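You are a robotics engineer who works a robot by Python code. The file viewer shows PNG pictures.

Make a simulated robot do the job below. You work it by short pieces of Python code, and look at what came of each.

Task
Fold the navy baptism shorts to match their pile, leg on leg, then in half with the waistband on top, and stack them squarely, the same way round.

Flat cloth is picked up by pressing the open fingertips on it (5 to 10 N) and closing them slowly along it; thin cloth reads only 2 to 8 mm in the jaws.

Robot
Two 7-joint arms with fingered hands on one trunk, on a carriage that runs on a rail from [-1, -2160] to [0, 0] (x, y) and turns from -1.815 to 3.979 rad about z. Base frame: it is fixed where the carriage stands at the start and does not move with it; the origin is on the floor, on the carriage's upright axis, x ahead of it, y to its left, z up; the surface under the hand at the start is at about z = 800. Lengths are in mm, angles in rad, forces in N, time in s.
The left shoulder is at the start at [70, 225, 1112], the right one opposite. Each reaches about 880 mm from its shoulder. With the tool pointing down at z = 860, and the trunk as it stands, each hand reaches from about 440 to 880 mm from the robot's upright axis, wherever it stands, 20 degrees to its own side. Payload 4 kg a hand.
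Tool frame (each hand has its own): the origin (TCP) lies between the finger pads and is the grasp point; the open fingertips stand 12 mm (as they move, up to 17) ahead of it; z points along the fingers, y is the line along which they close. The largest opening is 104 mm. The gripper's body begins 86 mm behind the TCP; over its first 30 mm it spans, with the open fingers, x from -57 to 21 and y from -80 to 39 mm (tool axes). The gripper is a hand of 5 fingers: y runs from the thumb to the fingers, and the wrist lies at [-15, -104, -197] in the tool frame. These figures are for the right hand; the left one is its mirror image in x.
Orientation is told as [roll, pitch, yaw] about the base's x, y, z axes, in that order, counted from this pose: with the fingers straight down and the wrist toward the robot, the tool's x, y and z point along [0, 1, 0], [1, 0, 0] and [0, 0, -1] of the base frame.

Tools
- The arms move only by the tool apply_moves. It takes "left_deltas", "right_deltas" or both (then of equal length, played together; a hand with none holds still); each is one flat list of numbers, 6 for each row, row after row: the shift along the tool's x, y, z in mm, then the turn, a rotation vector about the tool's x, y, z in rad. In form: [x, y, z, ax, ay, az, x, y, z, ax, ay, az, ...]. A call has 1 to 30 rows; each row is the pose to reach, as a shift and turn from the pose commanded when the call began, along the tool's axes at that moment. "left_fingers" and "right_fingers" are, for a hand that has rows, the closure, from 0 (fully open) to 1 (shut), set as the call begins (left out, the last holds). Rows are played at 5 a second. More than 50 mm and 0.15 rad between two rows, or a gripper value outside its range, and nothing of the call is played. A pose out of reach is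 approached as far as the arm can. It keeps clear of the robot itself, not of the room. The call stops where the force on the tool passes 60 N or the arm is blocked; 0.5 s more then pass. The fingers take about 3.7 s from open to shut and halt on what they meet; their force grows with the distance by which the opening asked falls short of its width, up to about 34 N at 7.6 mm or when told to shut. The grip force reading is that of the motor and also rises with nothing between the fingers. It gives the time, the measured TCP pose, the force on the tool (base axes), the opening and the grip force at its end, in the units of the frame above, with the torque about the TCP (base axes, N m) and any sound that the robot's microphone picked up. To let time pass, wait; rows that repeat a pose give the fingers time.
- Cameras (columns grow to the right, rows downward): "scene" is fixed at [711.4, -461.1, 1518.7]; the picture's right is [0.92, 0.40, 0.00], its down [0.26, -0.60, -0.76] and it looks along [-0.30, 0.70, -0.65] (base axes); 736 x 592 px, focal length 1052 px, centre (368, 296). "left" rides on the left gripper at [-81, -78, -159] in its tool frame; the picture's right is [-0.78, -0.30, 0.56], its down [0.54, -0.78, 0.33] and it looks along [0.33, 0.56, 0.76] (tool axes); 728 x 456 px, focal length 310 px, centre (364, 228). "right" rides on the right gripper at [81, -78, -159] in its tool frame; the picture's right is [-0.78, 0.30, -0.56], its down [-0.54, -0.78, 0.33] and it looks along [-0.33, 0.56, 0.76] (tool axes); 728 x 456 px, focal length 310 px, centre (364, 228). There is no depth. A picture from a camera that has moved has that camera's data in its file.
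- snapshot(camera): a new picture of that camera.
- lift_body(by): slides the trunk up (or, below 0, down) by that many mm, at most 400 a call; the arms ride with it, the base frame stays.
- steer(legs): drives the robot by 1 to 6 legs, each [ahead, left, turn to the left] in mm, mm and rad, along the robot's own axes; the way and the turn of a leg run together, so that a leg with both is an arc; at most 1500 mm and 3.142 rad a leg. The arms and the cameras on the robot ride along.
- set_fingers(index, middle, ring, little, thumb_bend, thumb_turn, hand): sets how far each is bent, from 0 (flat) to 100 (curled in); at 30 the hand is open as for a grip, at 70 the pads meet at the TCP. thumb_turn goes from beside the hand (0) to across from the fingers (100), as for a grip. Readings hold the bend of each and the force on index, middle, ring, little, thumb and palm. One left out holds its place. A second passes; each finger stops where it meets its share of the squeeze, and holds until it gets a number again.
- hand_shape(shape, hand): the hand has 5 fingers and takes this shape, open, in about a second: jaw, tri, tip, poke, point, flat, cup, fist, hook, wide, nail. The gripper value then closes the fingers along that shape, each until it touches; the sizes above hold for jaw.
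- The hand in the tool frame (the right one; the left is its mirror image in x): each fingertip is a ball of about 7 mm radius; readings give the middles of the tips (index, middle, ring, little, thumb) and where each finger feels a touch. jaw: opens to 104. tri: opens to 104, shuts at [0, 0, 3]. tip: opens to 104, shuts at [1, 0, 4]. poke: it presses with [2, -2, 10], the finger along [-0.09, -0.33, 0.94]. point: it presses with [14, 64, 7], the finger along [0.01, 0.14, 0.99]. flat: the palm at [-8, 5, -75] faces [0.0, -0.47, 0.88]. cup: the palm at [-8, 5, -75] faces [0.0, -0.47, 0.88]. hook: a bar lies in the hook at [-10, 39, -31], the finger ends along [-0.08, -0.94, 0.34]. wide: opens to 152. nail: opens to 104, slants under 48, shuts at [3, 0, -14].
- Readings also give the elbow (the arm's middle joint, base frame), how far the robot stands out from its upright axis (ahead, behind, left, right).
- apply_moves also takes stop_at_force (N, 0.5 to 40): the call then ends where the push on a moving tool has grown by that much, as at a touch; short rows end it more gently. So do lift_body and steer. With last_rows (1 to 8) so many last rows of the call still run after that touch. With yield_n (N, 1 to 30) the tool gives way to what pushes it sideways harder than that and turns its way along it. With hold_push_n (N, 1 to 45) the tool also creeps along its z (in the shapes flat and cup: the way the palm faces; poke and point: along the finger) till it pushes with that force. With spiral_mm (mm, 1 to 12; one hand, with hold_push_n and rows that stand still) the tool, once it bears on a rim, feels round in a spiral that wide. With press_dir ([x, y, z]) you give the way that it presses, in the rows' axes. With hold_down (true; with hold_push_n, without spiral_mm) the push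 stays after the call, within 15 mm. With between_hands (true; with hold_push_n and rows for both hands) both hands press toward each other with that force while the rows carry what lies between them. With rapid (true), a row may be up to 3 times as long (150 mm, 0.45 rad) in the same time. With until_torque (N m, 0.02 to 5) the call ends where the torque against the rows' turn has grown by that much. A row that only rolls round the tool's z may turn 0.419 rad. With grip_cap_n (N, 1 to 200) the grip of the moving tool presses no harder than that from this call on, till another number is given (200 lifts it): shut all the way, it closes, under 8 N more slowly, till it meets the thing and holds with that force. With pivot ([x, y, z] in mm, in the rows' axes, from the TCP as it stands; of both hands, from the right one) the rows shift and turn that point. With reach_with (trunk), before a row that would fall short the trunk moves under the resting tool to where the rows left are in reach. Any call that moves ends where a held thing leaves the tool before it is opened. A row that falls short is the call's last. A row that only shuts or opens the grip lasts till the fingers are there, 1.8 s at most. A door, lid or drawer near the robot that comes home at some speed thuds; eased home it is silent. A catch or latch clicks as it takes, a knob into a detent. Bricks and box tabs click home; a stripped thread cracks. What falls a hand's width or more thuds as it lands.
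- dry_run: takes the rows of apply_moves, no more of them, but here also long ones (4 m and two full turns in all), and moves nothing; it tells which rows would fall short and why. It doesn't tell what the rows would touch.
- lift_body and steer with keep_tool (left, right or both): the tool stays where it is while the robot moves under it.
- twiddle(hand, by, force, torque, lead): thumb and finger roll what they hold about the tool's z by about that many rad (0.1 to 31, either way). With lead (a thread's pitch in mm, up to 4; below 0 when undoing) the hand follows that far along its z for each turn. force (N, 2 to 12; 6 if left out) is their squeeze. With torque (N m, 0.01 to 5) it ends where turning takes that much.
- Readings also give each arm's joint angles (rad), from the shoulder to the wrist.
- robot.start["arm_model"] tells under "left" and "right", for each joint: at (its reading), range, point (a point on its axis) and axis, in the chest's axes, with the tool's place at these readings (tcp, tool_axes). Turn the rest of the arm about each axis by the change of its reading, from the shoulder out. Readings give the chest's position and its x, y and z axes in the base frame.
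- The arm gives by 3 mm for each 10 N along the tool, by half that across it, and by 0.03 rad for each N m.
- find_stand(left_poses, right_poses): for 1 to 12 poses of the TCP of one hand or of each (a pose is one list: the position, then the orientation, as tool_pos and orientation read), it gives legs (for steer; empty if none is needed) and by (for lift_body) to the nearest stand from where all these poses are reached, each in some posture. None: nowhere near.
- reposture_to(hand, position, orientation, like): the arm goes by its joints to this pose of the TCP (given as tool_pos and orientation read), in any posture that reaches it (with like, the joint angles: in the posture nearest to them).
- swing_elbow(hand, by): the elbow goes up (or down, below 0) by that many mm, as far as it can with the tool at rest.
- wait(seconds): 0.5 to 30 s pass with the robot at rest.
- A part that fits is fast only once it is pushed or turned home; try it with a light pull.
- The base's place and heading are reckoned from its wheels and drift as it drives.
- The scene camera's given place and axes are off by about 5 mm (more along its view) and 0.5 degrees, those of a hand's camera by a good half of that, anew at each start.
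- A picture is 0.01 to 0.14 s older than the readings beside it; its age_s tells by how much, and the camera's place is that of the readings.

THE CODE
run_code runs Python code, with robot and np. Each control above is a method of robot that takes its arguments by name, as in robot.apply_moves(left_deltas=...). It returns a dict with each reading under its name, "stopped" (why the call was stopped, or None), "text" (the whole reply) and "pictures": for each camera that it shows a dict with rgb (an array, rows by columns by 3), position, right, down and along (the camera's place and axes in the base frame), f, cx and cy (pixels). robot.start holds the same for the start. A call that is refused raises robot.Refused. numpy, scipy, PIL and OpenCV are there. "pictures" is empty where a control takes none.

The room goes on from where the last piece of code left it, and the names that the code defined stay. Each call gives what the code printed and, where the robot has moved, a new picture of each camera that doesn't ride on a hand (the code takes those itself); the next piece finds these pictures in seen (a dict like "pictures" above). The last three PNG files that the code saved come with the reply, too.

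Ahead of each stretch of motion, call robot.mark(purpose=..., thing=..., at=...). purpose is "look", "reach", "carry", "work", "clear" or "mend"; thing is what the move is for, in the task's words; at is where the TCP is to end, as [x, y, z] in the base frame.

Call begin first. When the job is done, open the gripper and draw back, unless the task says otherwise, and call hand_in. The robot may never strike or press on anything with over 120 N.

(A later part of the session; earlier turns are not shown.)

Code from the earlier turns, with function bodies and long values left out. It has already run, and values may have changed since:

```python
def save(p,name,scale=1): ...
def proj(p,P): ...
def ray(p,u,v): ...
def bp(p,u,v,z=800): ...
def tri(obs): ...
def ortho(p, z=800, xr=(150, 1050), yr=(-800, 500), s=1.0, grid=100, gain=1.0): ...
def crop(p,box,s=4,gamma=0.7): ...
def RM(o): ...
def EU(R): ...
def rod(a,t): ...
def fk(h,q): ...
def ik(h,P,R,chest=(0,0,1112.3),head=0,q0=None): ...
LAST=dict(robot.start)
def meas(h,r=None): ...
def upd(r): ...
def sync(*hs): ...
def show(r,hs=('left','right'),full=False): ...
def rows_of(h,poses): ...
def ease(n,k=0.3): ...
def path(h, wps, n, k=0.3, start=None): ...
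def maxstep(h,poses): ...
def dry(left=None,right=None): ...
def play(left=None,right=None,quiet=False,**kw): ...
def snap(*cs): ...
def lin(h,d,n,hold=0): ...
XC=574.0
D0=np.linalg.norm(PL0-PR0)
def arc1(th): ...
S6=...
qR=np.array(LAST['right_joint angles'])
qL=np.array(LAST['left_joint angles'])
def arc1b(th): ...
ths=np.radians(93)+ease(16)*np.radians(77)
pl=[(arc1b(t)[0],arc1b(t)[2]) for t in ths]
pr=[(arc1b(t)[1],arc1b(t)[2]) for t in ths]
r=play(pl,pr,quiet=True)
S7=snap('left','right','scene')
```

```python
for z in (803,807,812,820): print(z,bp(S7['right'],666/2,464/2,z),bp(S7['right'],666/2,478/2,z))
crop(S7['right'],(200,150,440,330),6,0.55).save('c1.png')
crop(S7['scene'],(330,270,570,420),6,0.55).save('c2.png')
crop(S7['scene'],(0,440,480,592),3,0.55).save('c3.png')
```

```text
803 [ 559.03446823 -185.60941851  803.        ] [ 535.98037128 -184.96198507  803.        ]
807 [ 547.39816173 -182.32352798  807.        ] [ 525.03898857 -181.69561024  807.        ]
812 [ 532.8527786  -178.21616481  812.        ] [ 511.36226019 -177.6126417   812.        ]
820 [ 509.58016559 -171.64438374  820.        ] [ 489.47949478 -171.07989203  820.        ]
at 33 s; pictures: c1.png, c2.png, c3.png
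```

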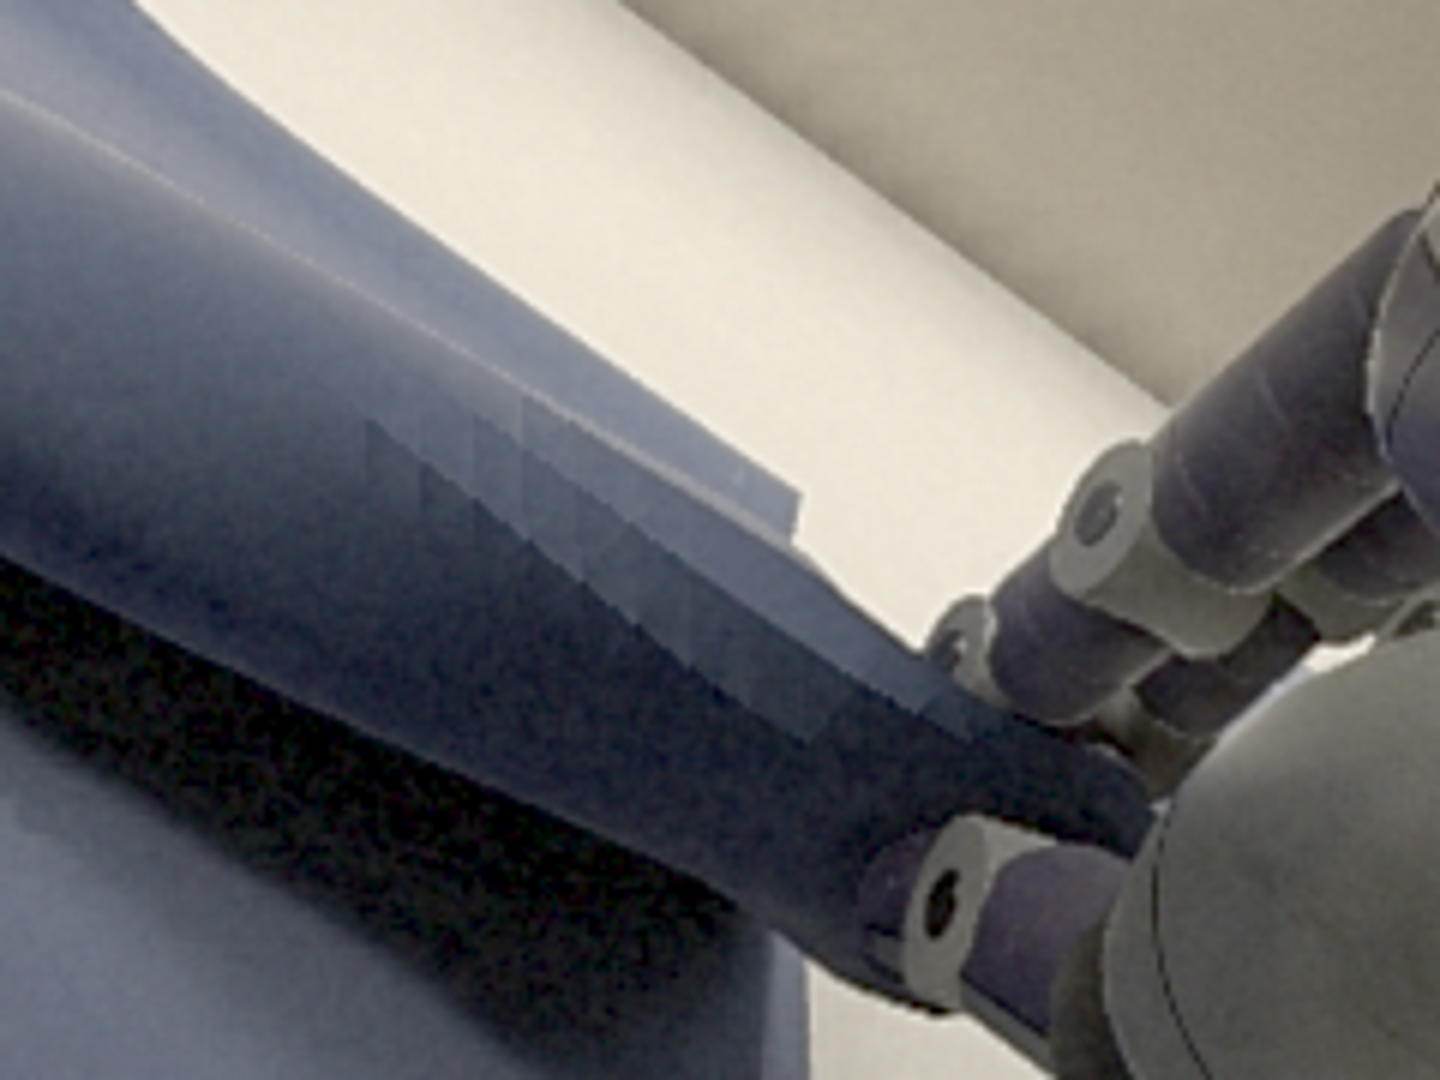

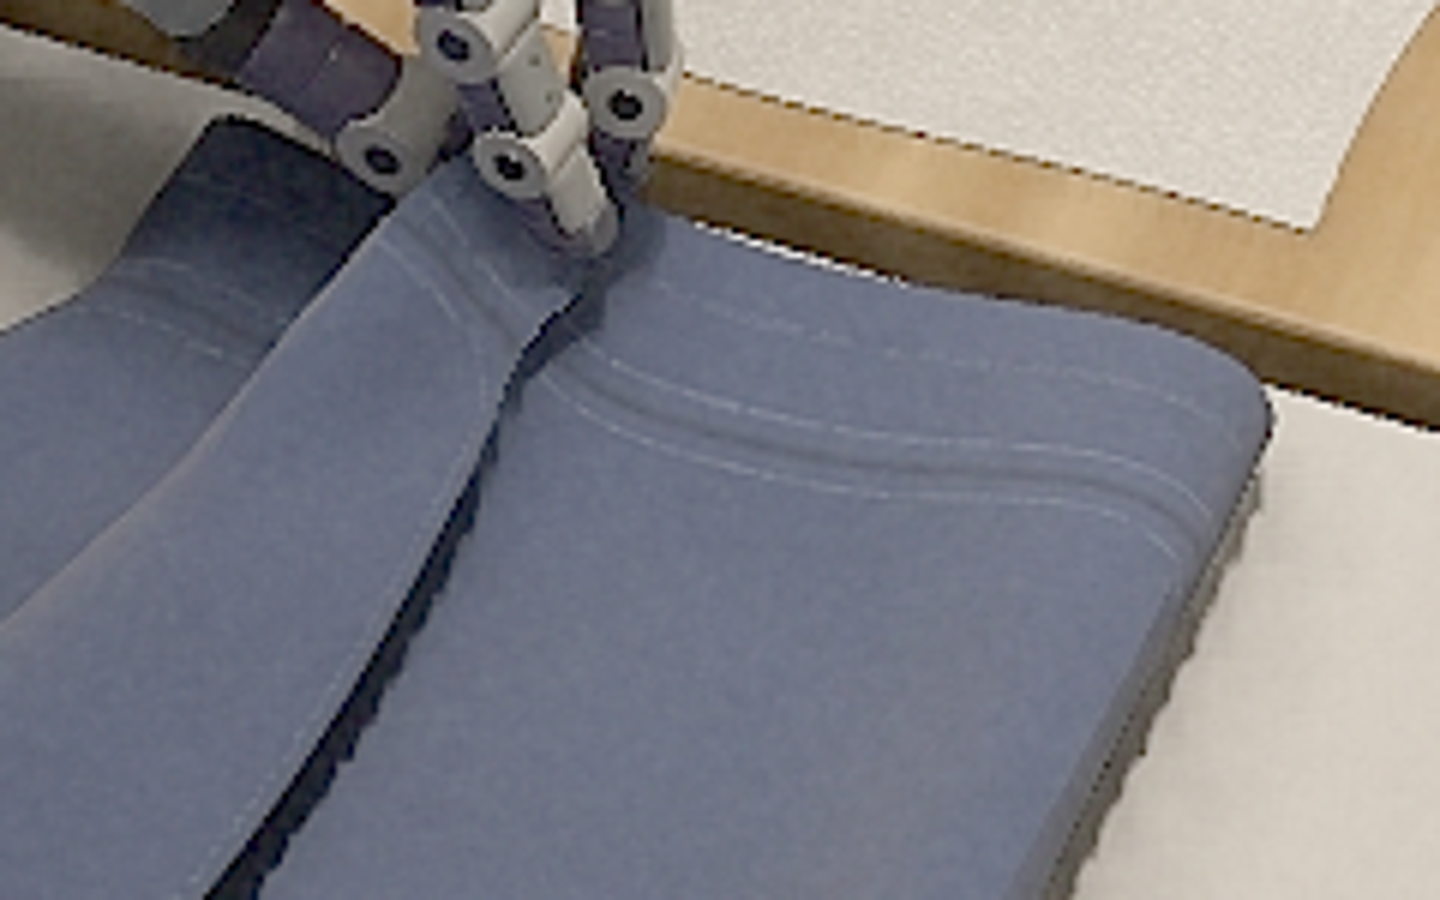

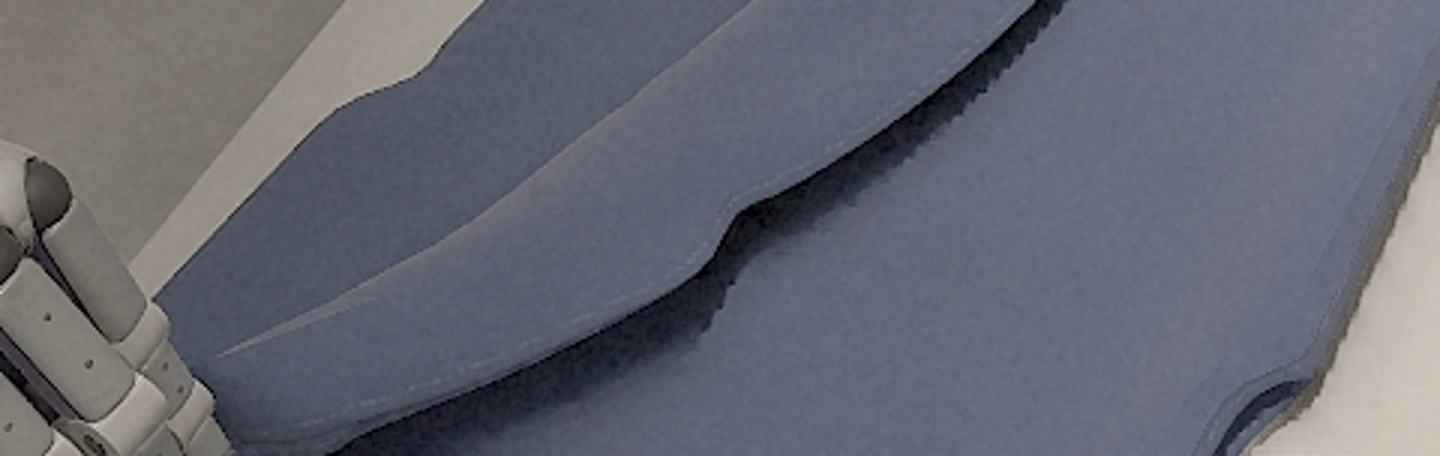

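```python
pl=path('left',[((446,277,833),(0,-0.68,0))],3)
pr=path('right',[((327,-157,833),(0,-0.68,0))],3)
r=play(pl,pr,quiet=True); show(r)
robot.mark(purpose='work',thing='navy shorts: let go and turn the side edge flat',at=[307,-157,825])
pl=path('left',[((440,277,832),(0,-0.45,0)),((426,277,825),(0,-0.12,0))],9,k=0.2)
pr=path('right',[((321,-157,832),(0,-0.45,0)),((307,-157,825),(0,-0.12,0))],9,k=0.2)
t=dry(pl,pr); print(t)
if t.startswith('every row'):
    r=play(pl,pr,left_fingers=0.55,right_fingers=0.55,quiet=True); show(r)
    S8=snap('left','right','scene')
    save(S8['right'],'s8_right.png',2); save(S8['left'],'s8_left.png',2)
```

```text
stopped: None | clock 34.1 | chest [0.1, -0.1, 1363.3] [0.5, -2.7, 0.215]
  left [446.0, 276.3, 834.1] [0.002, -0.674, 0.002] F [-0.2, -1.0, -0.1] open 0.0 grip 34.4 ff [0.0, 0.0, 0.0, 0.1, 0.0, 0.0]
     q [0.089, 0.679, -0.984, 1.567, -1.353, -0.613, 2.079] elbow [11.0, 438.0, 1090.0]
  right [327.3, -157.5, 833.3] [-0.005, -0.679, 0.007] F [-0.5, 0.8, -0.5] open 0.0 grip 34.4 ff [0.0, 0.1, 0.0, 0.0, 0.0, 0.0]
     q [0.024, 0.794, -1.567, 1.794, -1.227, -1.599, 2.166] elbow [173.0, -427.0, 1111.0]
  >> left joints allow a turn about the tool's z of: [2.094, -2.443]
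  >> right joints allow a turn about the tool's z of: [2.443, -4.887]
every row is in reach
left fingertips at the last pose, as now bent (base frame): [[430.0, 270.0, 822.0], [430.0, 289.0, 821.0], [426.0, 304.0, 826.0], [426.0, 320.0, 839.0], [415.0, 278.0, 822.0]]
right fingertips at the last pose, as now bent (base frame): [[312.0, -150.0, 822.0], [312.0, -169.0, 820.0], [308.0, -184.0, 825.0], [308.0, -200.0, 838.0], [298.0, -158.0, 821.0]]
stopped: None | clock 36.5 | chest [-0.0, -0.1, 1362.7] [0.5, -2.7, 0.215]
  left [425.8, 276.8, 826.6] [-0.002, -0.119, 0.005] F [0.0, 0.0, -0.3] open 47.4 grip 0.2 ff [0.0, 0.1, 0.0, 0.1, 0.1, 0.0]
     q [0.449, 0.806, -1.26, 1.754, -0.061, -0.763, 1.239] elbow [80.0, 486.0, 1141.0]
  right [307.9, -157.4, 825.7] [-0.005, -0.124, 0.002] F [0.1, 0.0, -0.2] open 47.0 grip 0.1 ff [0.0, 0.0, 0.0, 0.0, 0.0, 0.1]
     q [0.119, 0.953, -1.485, 2.108, -0.585, -1.347, 1.909] elbow [201.0, -458.0, 1151.0]
  >> left joints allow a turn about the tool's z of: [5.585, -2.618]
  >> right joints allow a turn about the tool's z of: [2.094, -1.92]
at 37 s; pictures: scene, s8_right.png, s8_left.png
```

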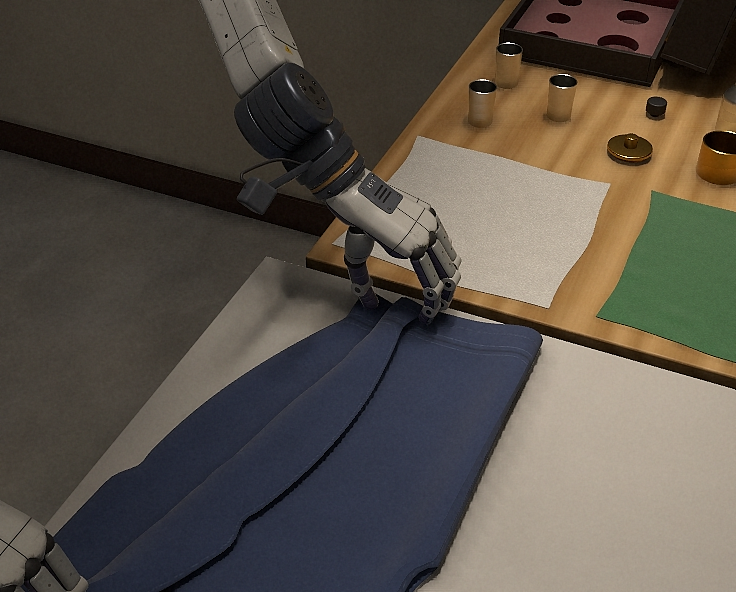

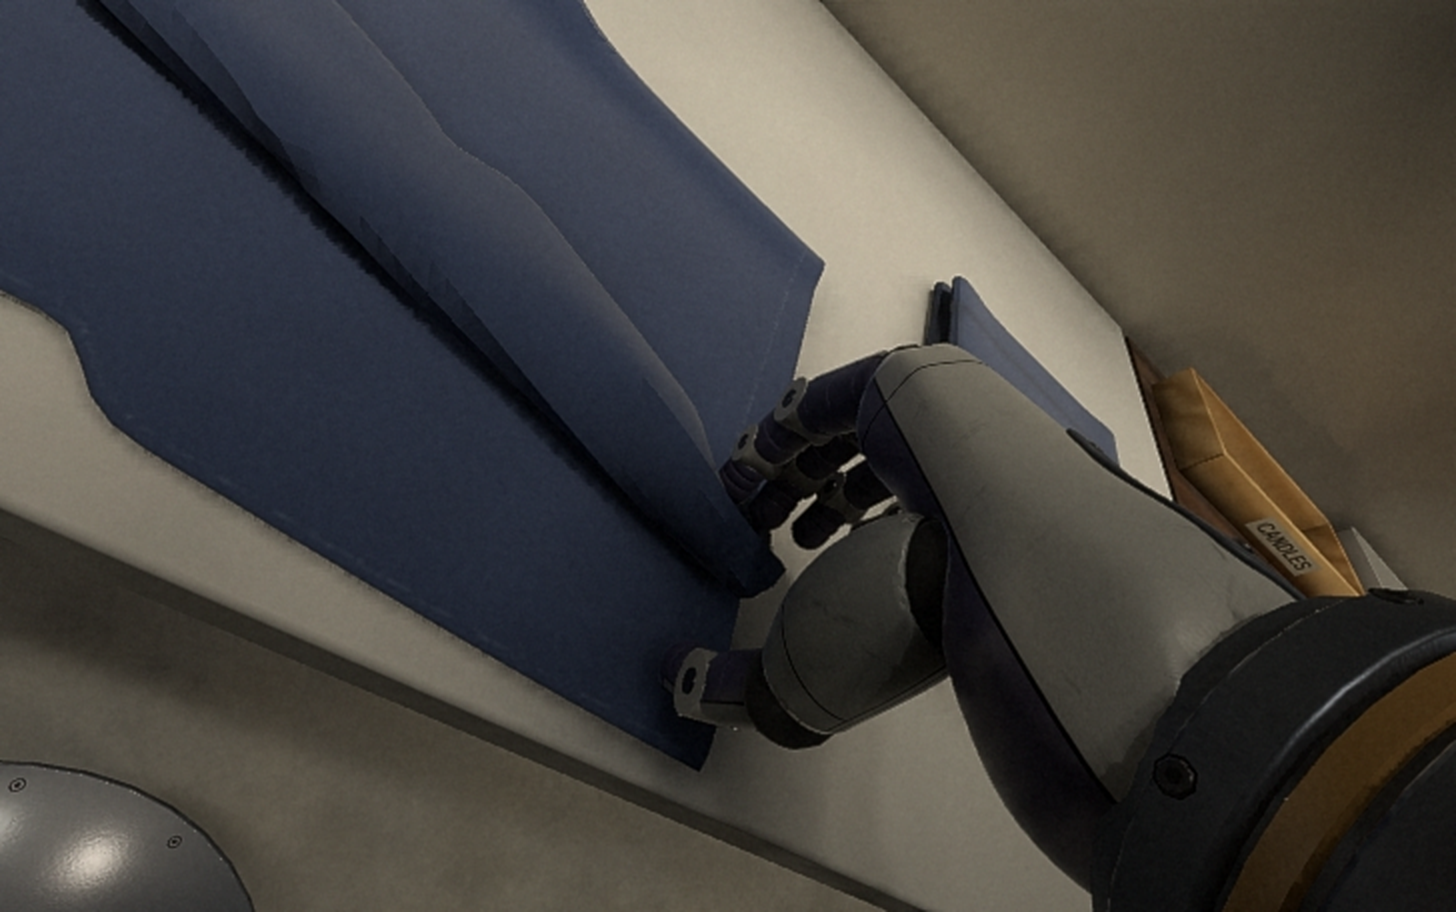

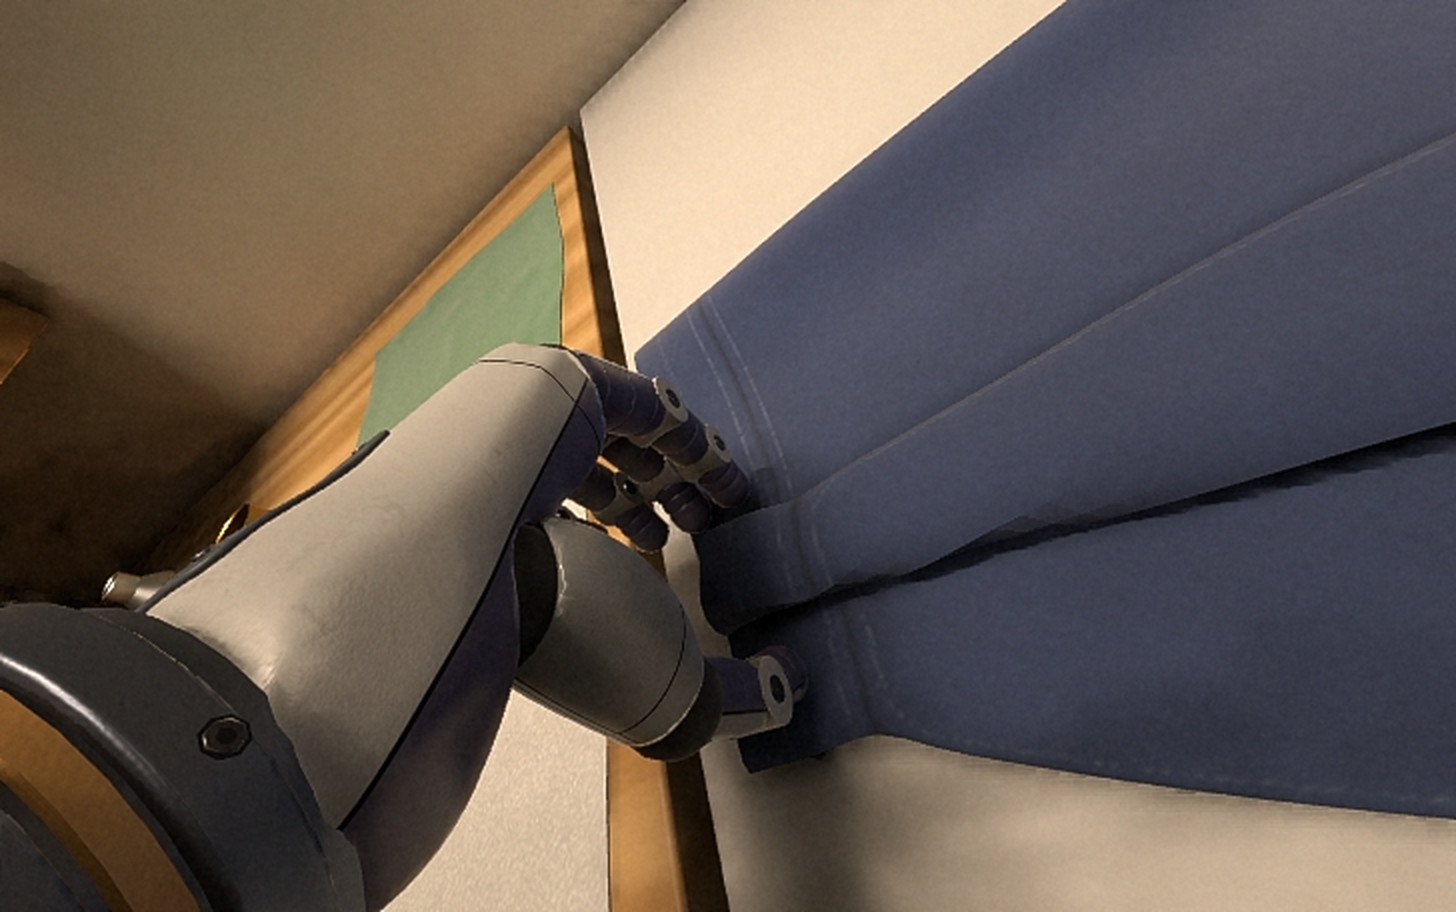

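```python
crop(S8['scene'],(320,260,500,380),8,0.55).save('c1.png')
crop(S8['right'],(260,160,460,400),5,0.45).save('c2.png')
crop(S8['left'],(300,200,500,400),6,0.45).save('c3.png')
show(LAST|{'text':''},full=True)
def tips(h):
    P,R=meas(h); return np.round(P+np.array(LAST[h+'_fingertips'])@R.T,1)
print(tips('left'),tips('right'))
print(tri([(S8['scene'],400,330),(S8['left'],797/2,500/2)]))
```

```text
stopped: None | clock 36.5 | chest [-0.0, -0.1, 1362.7] [0.5, -2.7, 0.215]
  left [425.8, 276.8, 826.6] [-0.002, -0.119, 0.005] F [0.0, 0.0, -0.3] open 47.4 grip 0.2 ff [0.0, 0.1, 0.0, 0.1, 0.1, 0.0]
     q [0.449, 0.806, -1.26, 1.754, -0.061, -0.763, 1.239] elbow [80.0, 486.0, 1141.0]
     tips [[-6.0, 30.7, 3.8], [10.0, 31.1, 4.0], [26.9, 31.4, -0.6], [42.7, 33.0, -13.0], [0.1, -32.0, 3.2]] bend [52.0, 52.0, 52.0, 52.0, 52.0, 100.0]
  right [307.9, -157.4, 825.7] [-0.005, -0.124, 0.002] F [0.1, 0.0, -0.2] open 47.0 grip 0.1 ff [0.0, 0.0, 0.0, 0.0, 0.0, 0.1]
     q [0.119, 0.953, -1.485, 2.108, -0.585, -1.347, 1.909] elbow [201.0, -458.0, 1151.0]
     tips [[6.3, 31.6, 4.0], [-11.0, 31.2, 4.3], [-28.2, 31.5, 0.5], [-41.1, 32.5, -11.8], [-0.1, -31.8, 3.2]] bend [52.0, 52.0, 52.0, 52.0, 52.0, 100.0]
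  >> 
[[456.8 270.9 826.5]
 [457.1 286.9 826.3]
 [456.8 303.9 830.9]
 [456.8 319.7 843.3]
 [394.4 276.7 819.6]] [[ 339.7 -151.1  825.6]
 [ 339.4 -168.4  825.3]
 [ 339.3 -185.5  829.2]
 [ 338.7 -198.4  841.6]
 [ 276.7 -157.6  818.6]]
(array([438.5150591 , 250.84352547, 822.28088289]), [array([ 0.8, -0.9]), array([2. , 0.4])])
at 37 s; pictures: c1.png, c2.png, c3.png
```

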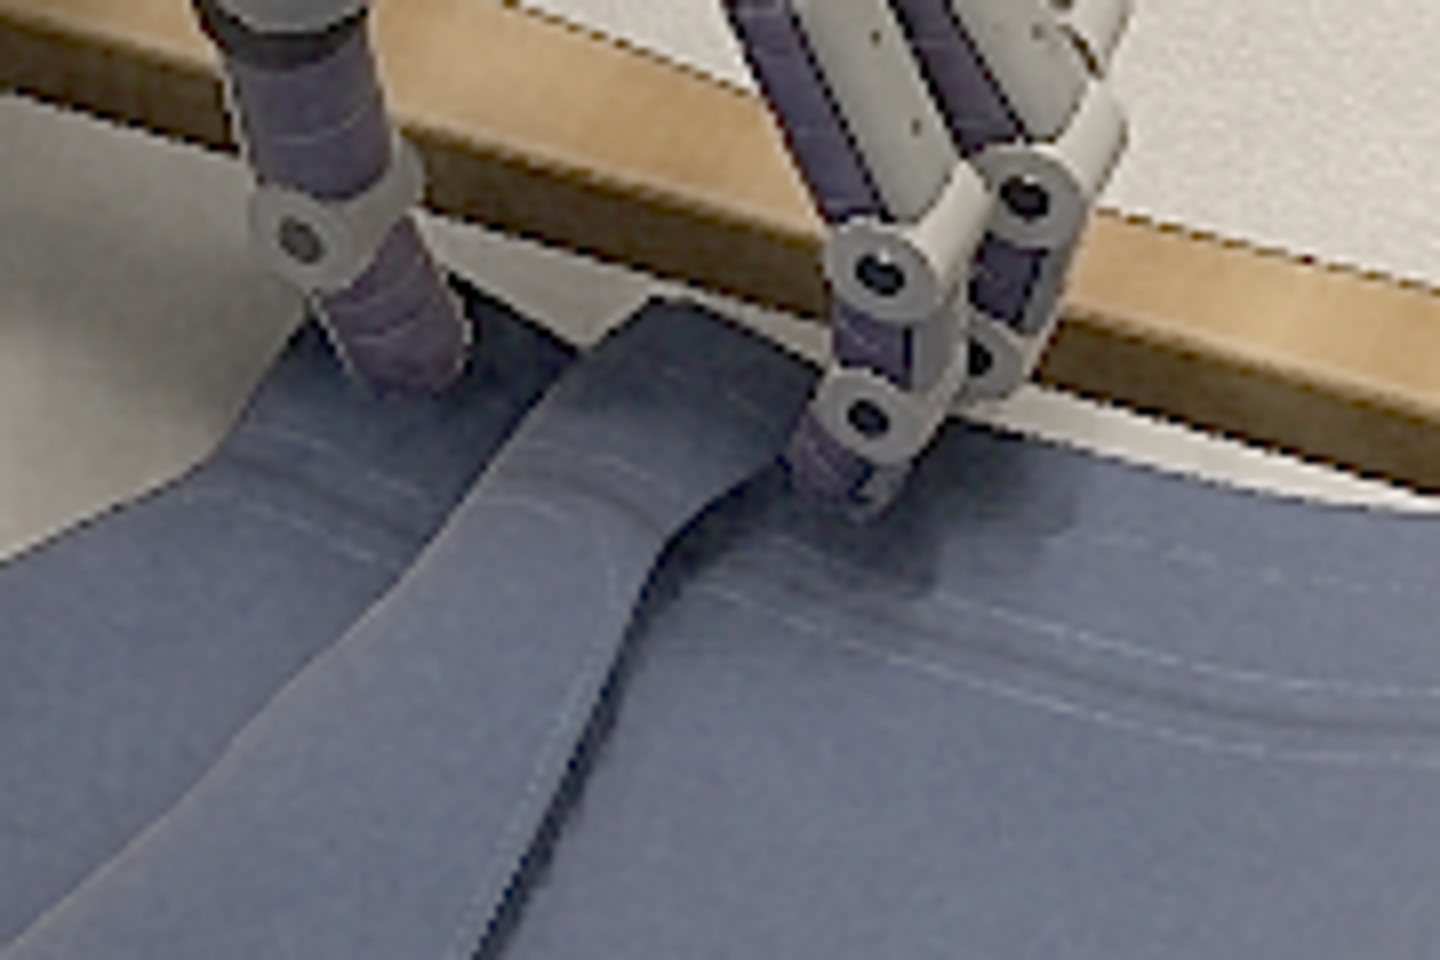

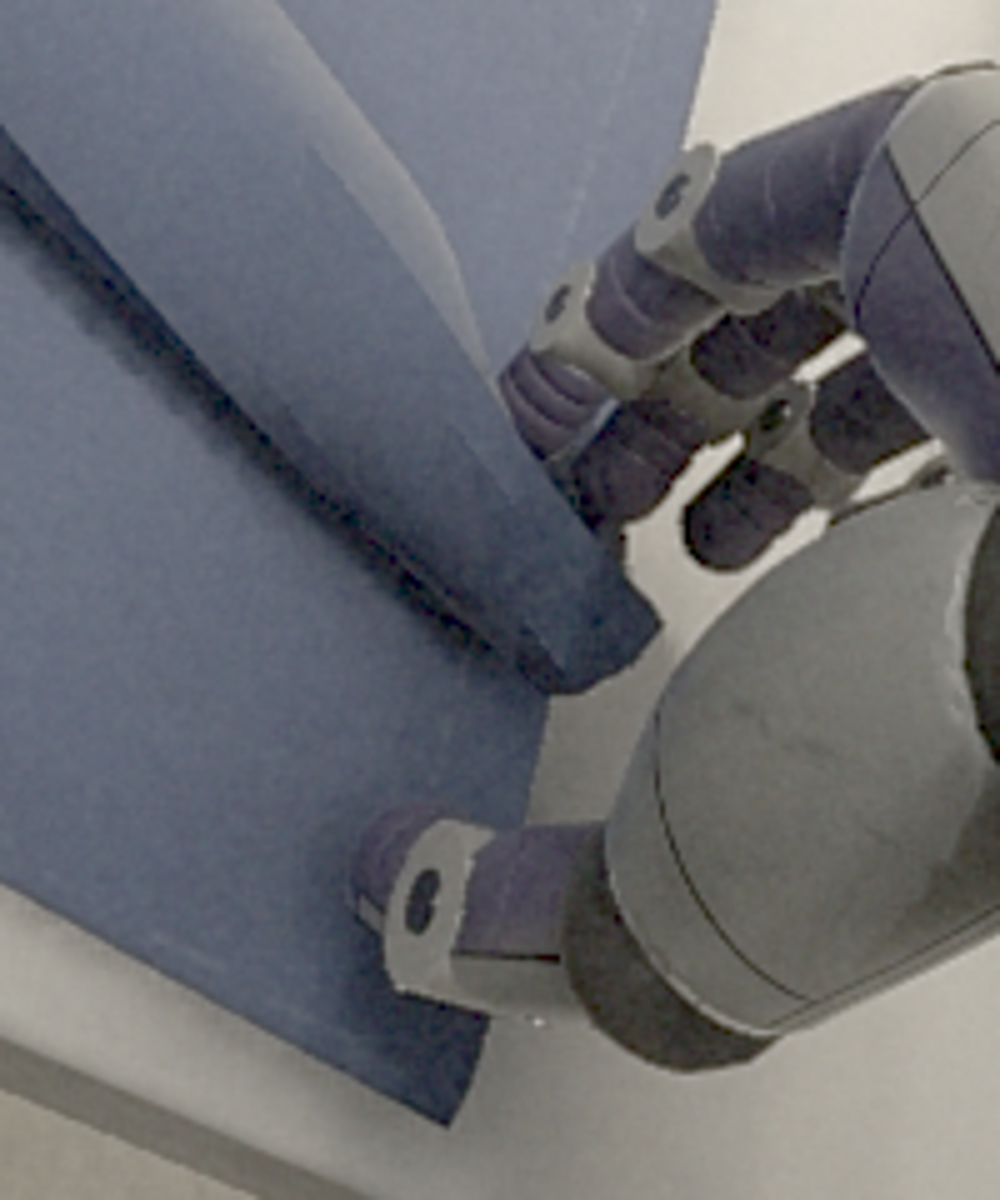

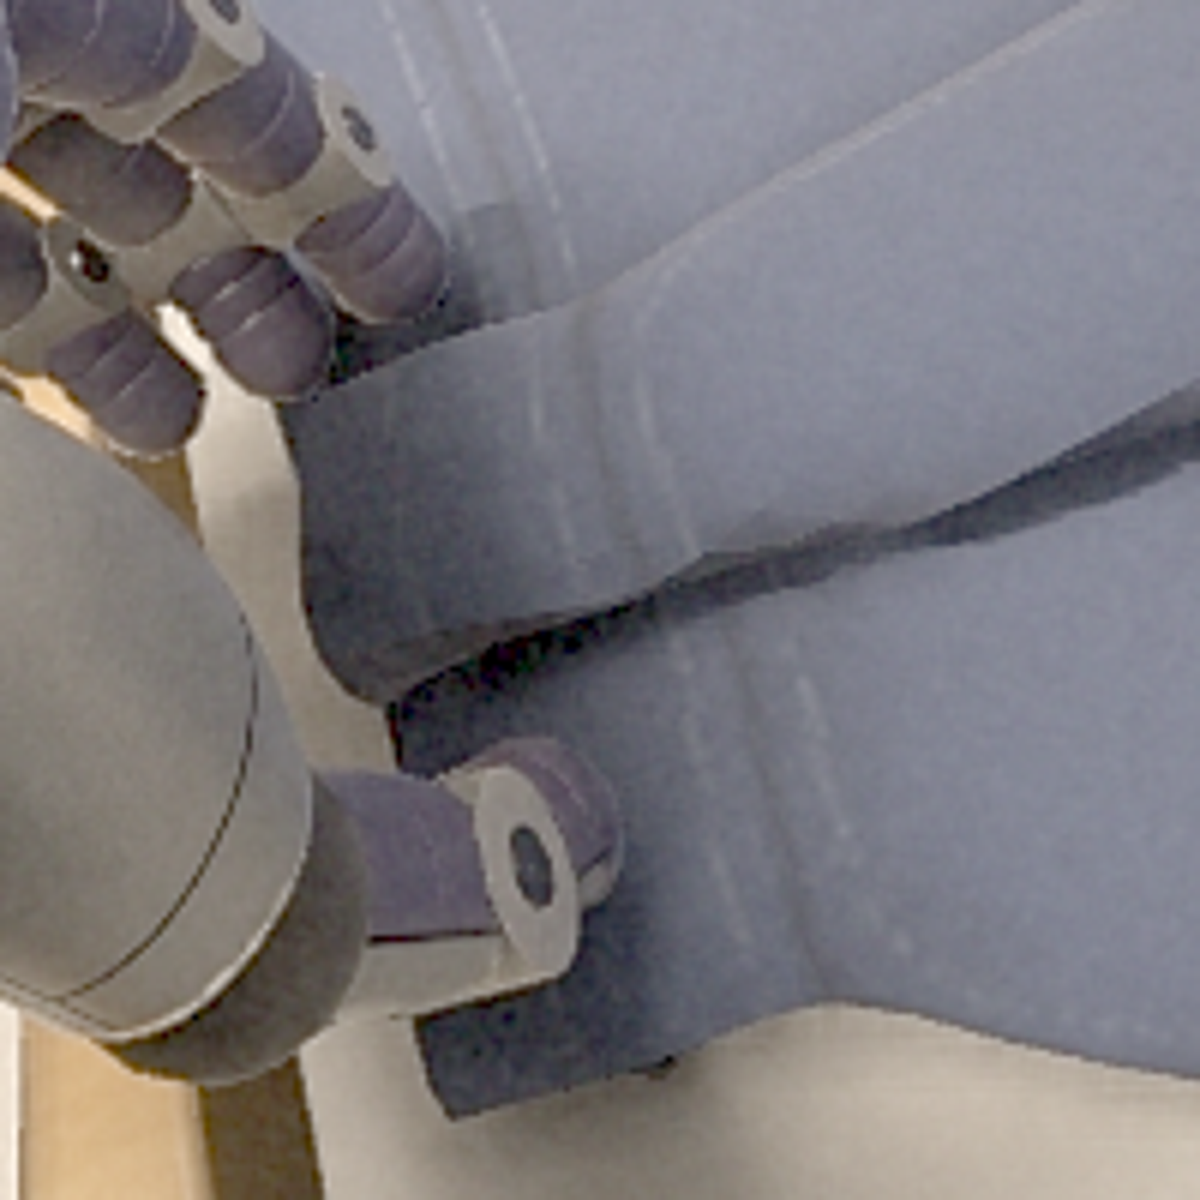

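```python
robot.mark(purpose='work',thing='navy shorts: turn the side edge flat',at=[245,-157,832])
pl=path('left',[((425,277,822),(0,0.1,0)),((395,277,823),(0,0.1,0)),((362,277,832),(0,0.1,0))],12,k=0.15)
pr=path('right',[((308,-157,821),(0,0.1,0)),((278,-157,822),(0,0.1,0)),((245,-157,830),(0,0.1,0))],12,k=0.15)
t=dry(pl,pr); print(t, maxstep('right',pr))
if t.startswith('every row'):
    r=play(pl,pr,quiet=True); show(r)
    S9=snap('left','right','scene')
    save(S9['right'],'s9_right.png',2); save(S9['left'],'s9_left.png',2)
```

```text
every row is in reach
left fingertips at the last pose, as now bent (base frame): [[391.0, 271.0, 826.0], [392.0, 288.0, 826.0], [393.0, 304.0, 830.0], [396.0, 320.0, 842.0], [330.0, 276.0, 834.0]]
right fingertips at the last pose, as now bent (base frame): [[276.0, -151.0, 823.0], [276.0, -168.0, 823.0], [276.0, -185.0, 827.0], [280.0, -199.0, 839.0], [213.0, -157.0, 831.0]] (np.float64(15.406971406088706), 0.04049177242933674)
stopped: None | clock 39.4 | chest [0.2, -0.1, 1363.2] [0.5, -2.7, 0.215]
  left [362.4, 276.3, 833.2] [0.0, 0.099, 0.005] F [0.1, -0.1, -0.1] open 47.4 grip 0.2 ff [0.1, 0.0, 0.0, 0.0, 0.1, 0.0]
     q [0.485, 0.892, -1.318, 1.897, 0.206, -0.915, 1.119] elbow [74.0, 505.0, 1163.0]
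  right [245.9, -157.3, 830.3] [-0.002, 0.094, 0.0] F [0.1, 0.0, -0.1] open 46.6 grip 0.0 ff [0.0, 0.0, 0.0, 0.1, 0.0, 0.1]
     q [0.094, 0.984, -1.506, 2.215, -0.405, -1.356, 1.857] elbow [196.0, -466.0, 1160.0]
  >> left joints allow a turn about the tool's z of: [0.698, -1.571]
  >> right joints allow a turn about the tool's z of: [1.047, -1.745]
at 39 s; pictures: scene, s9_right.png, s9_left.png
```

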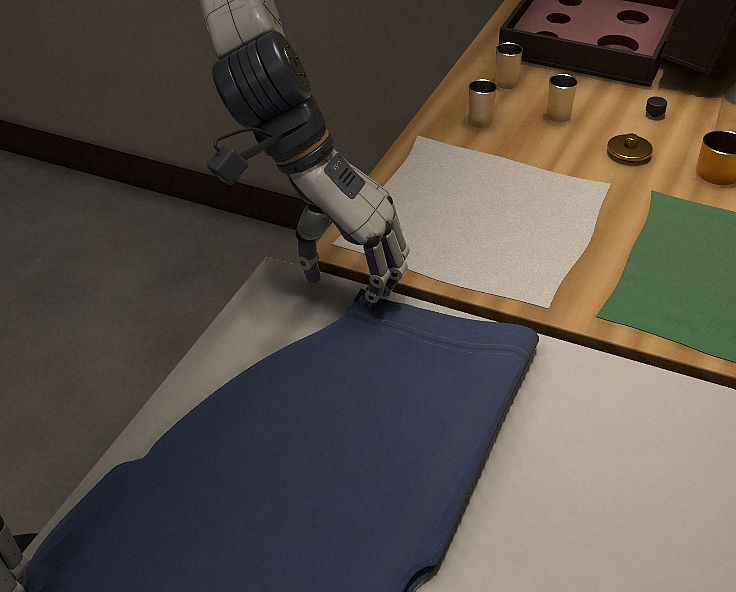

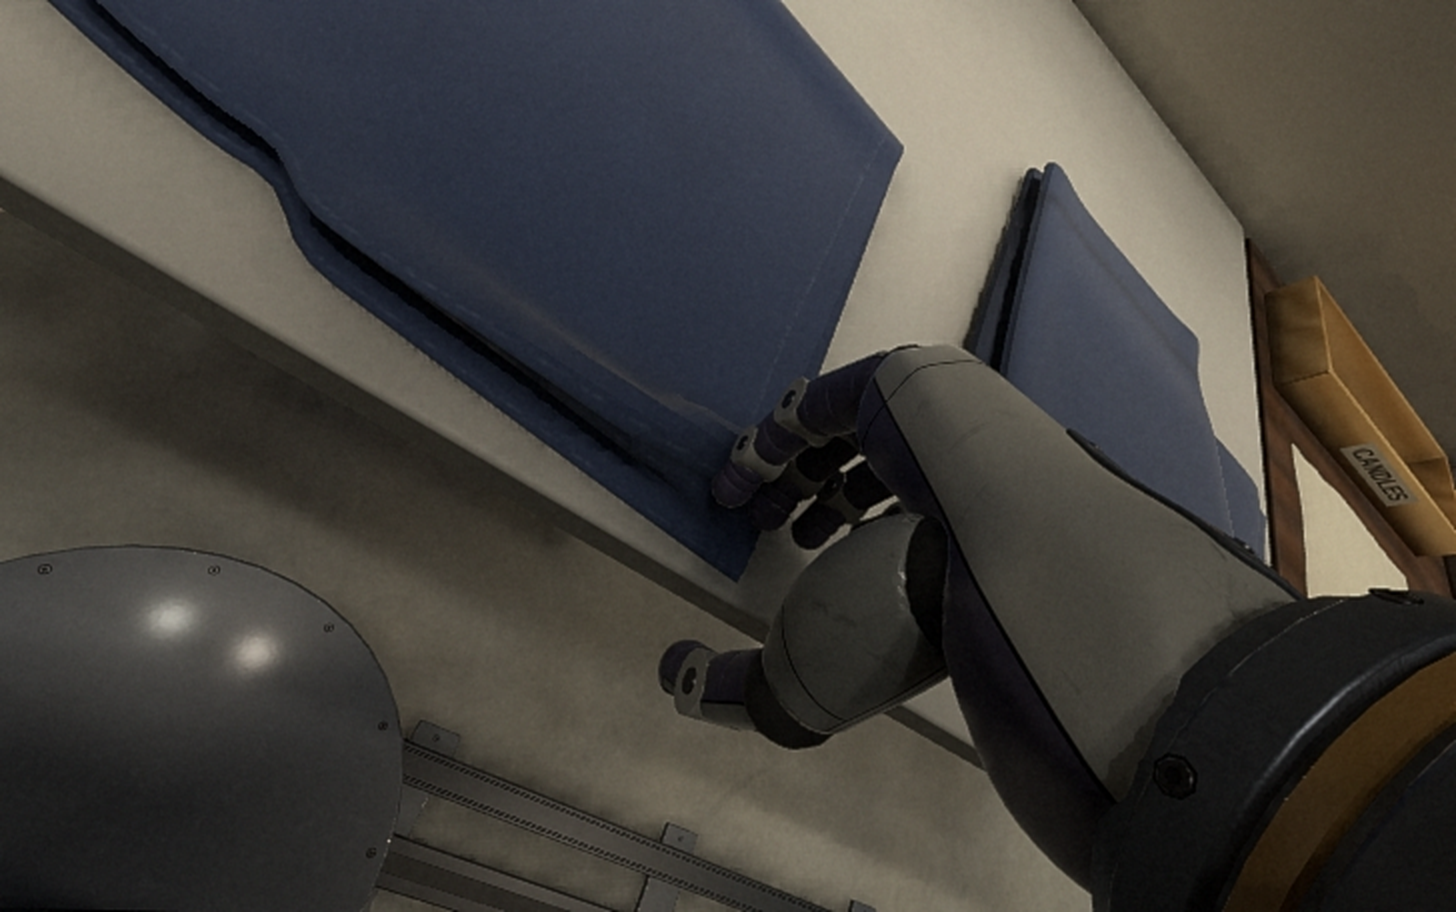

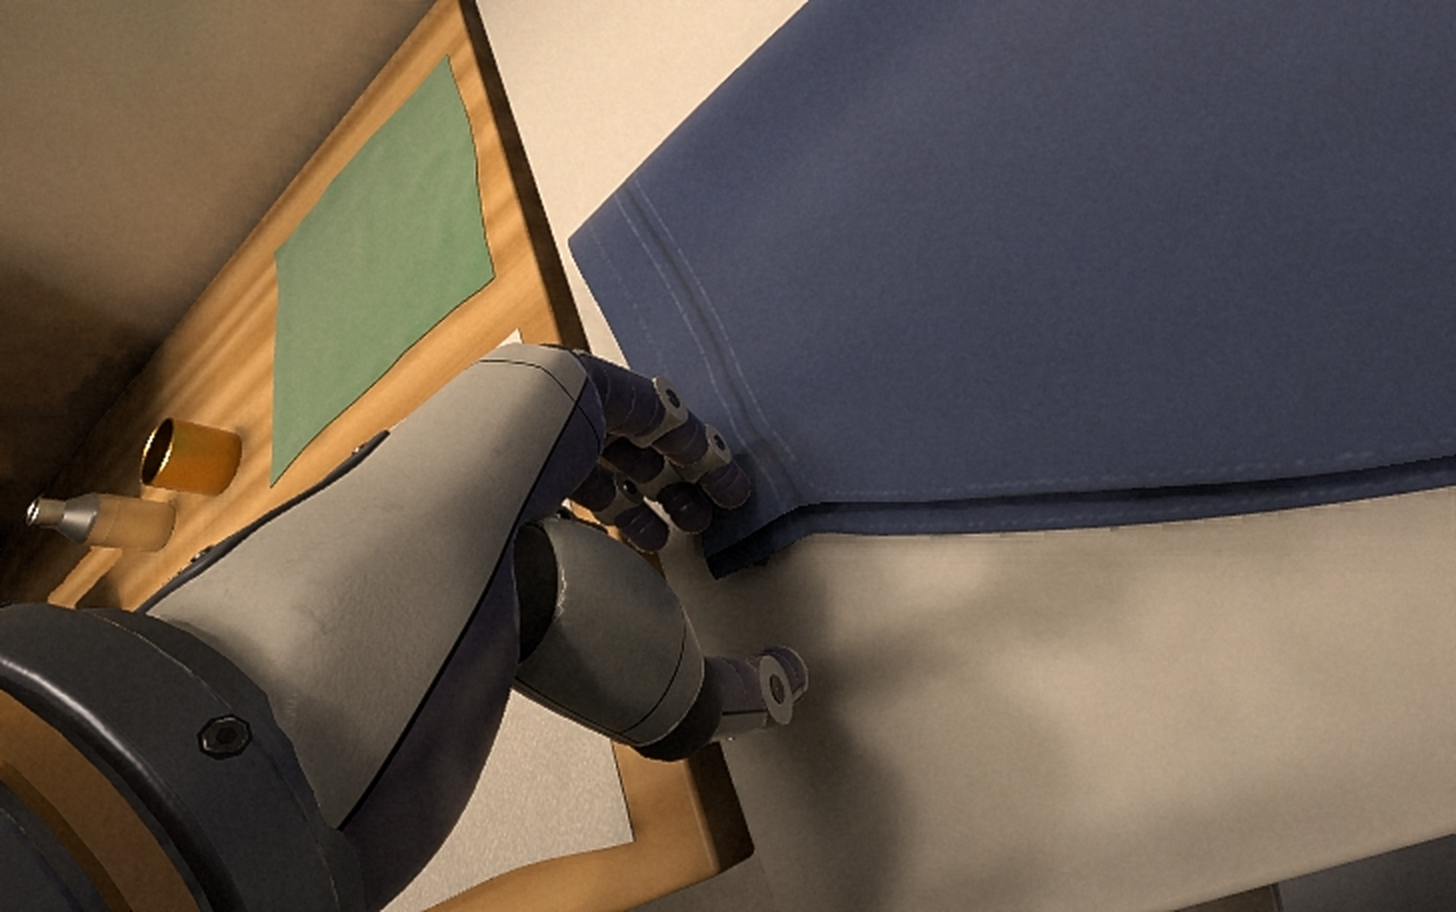

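```python
crop(S9['right'],(230,150,430,310),7,0.45).save('c1.png')
ortho(S9['right'],z=805,xr=(220,620),yr=(-300,100),s=3,grid=50,gain=1.8).save('c2.png')
ortho(S9['scene'],z=805,xr=(200,800),yr=(-200,400),s=2,grid=50,gain=1.6).save('c3.png')
```

```text
at 39 s; pictures: c1.png, c2.png, c3.png
```

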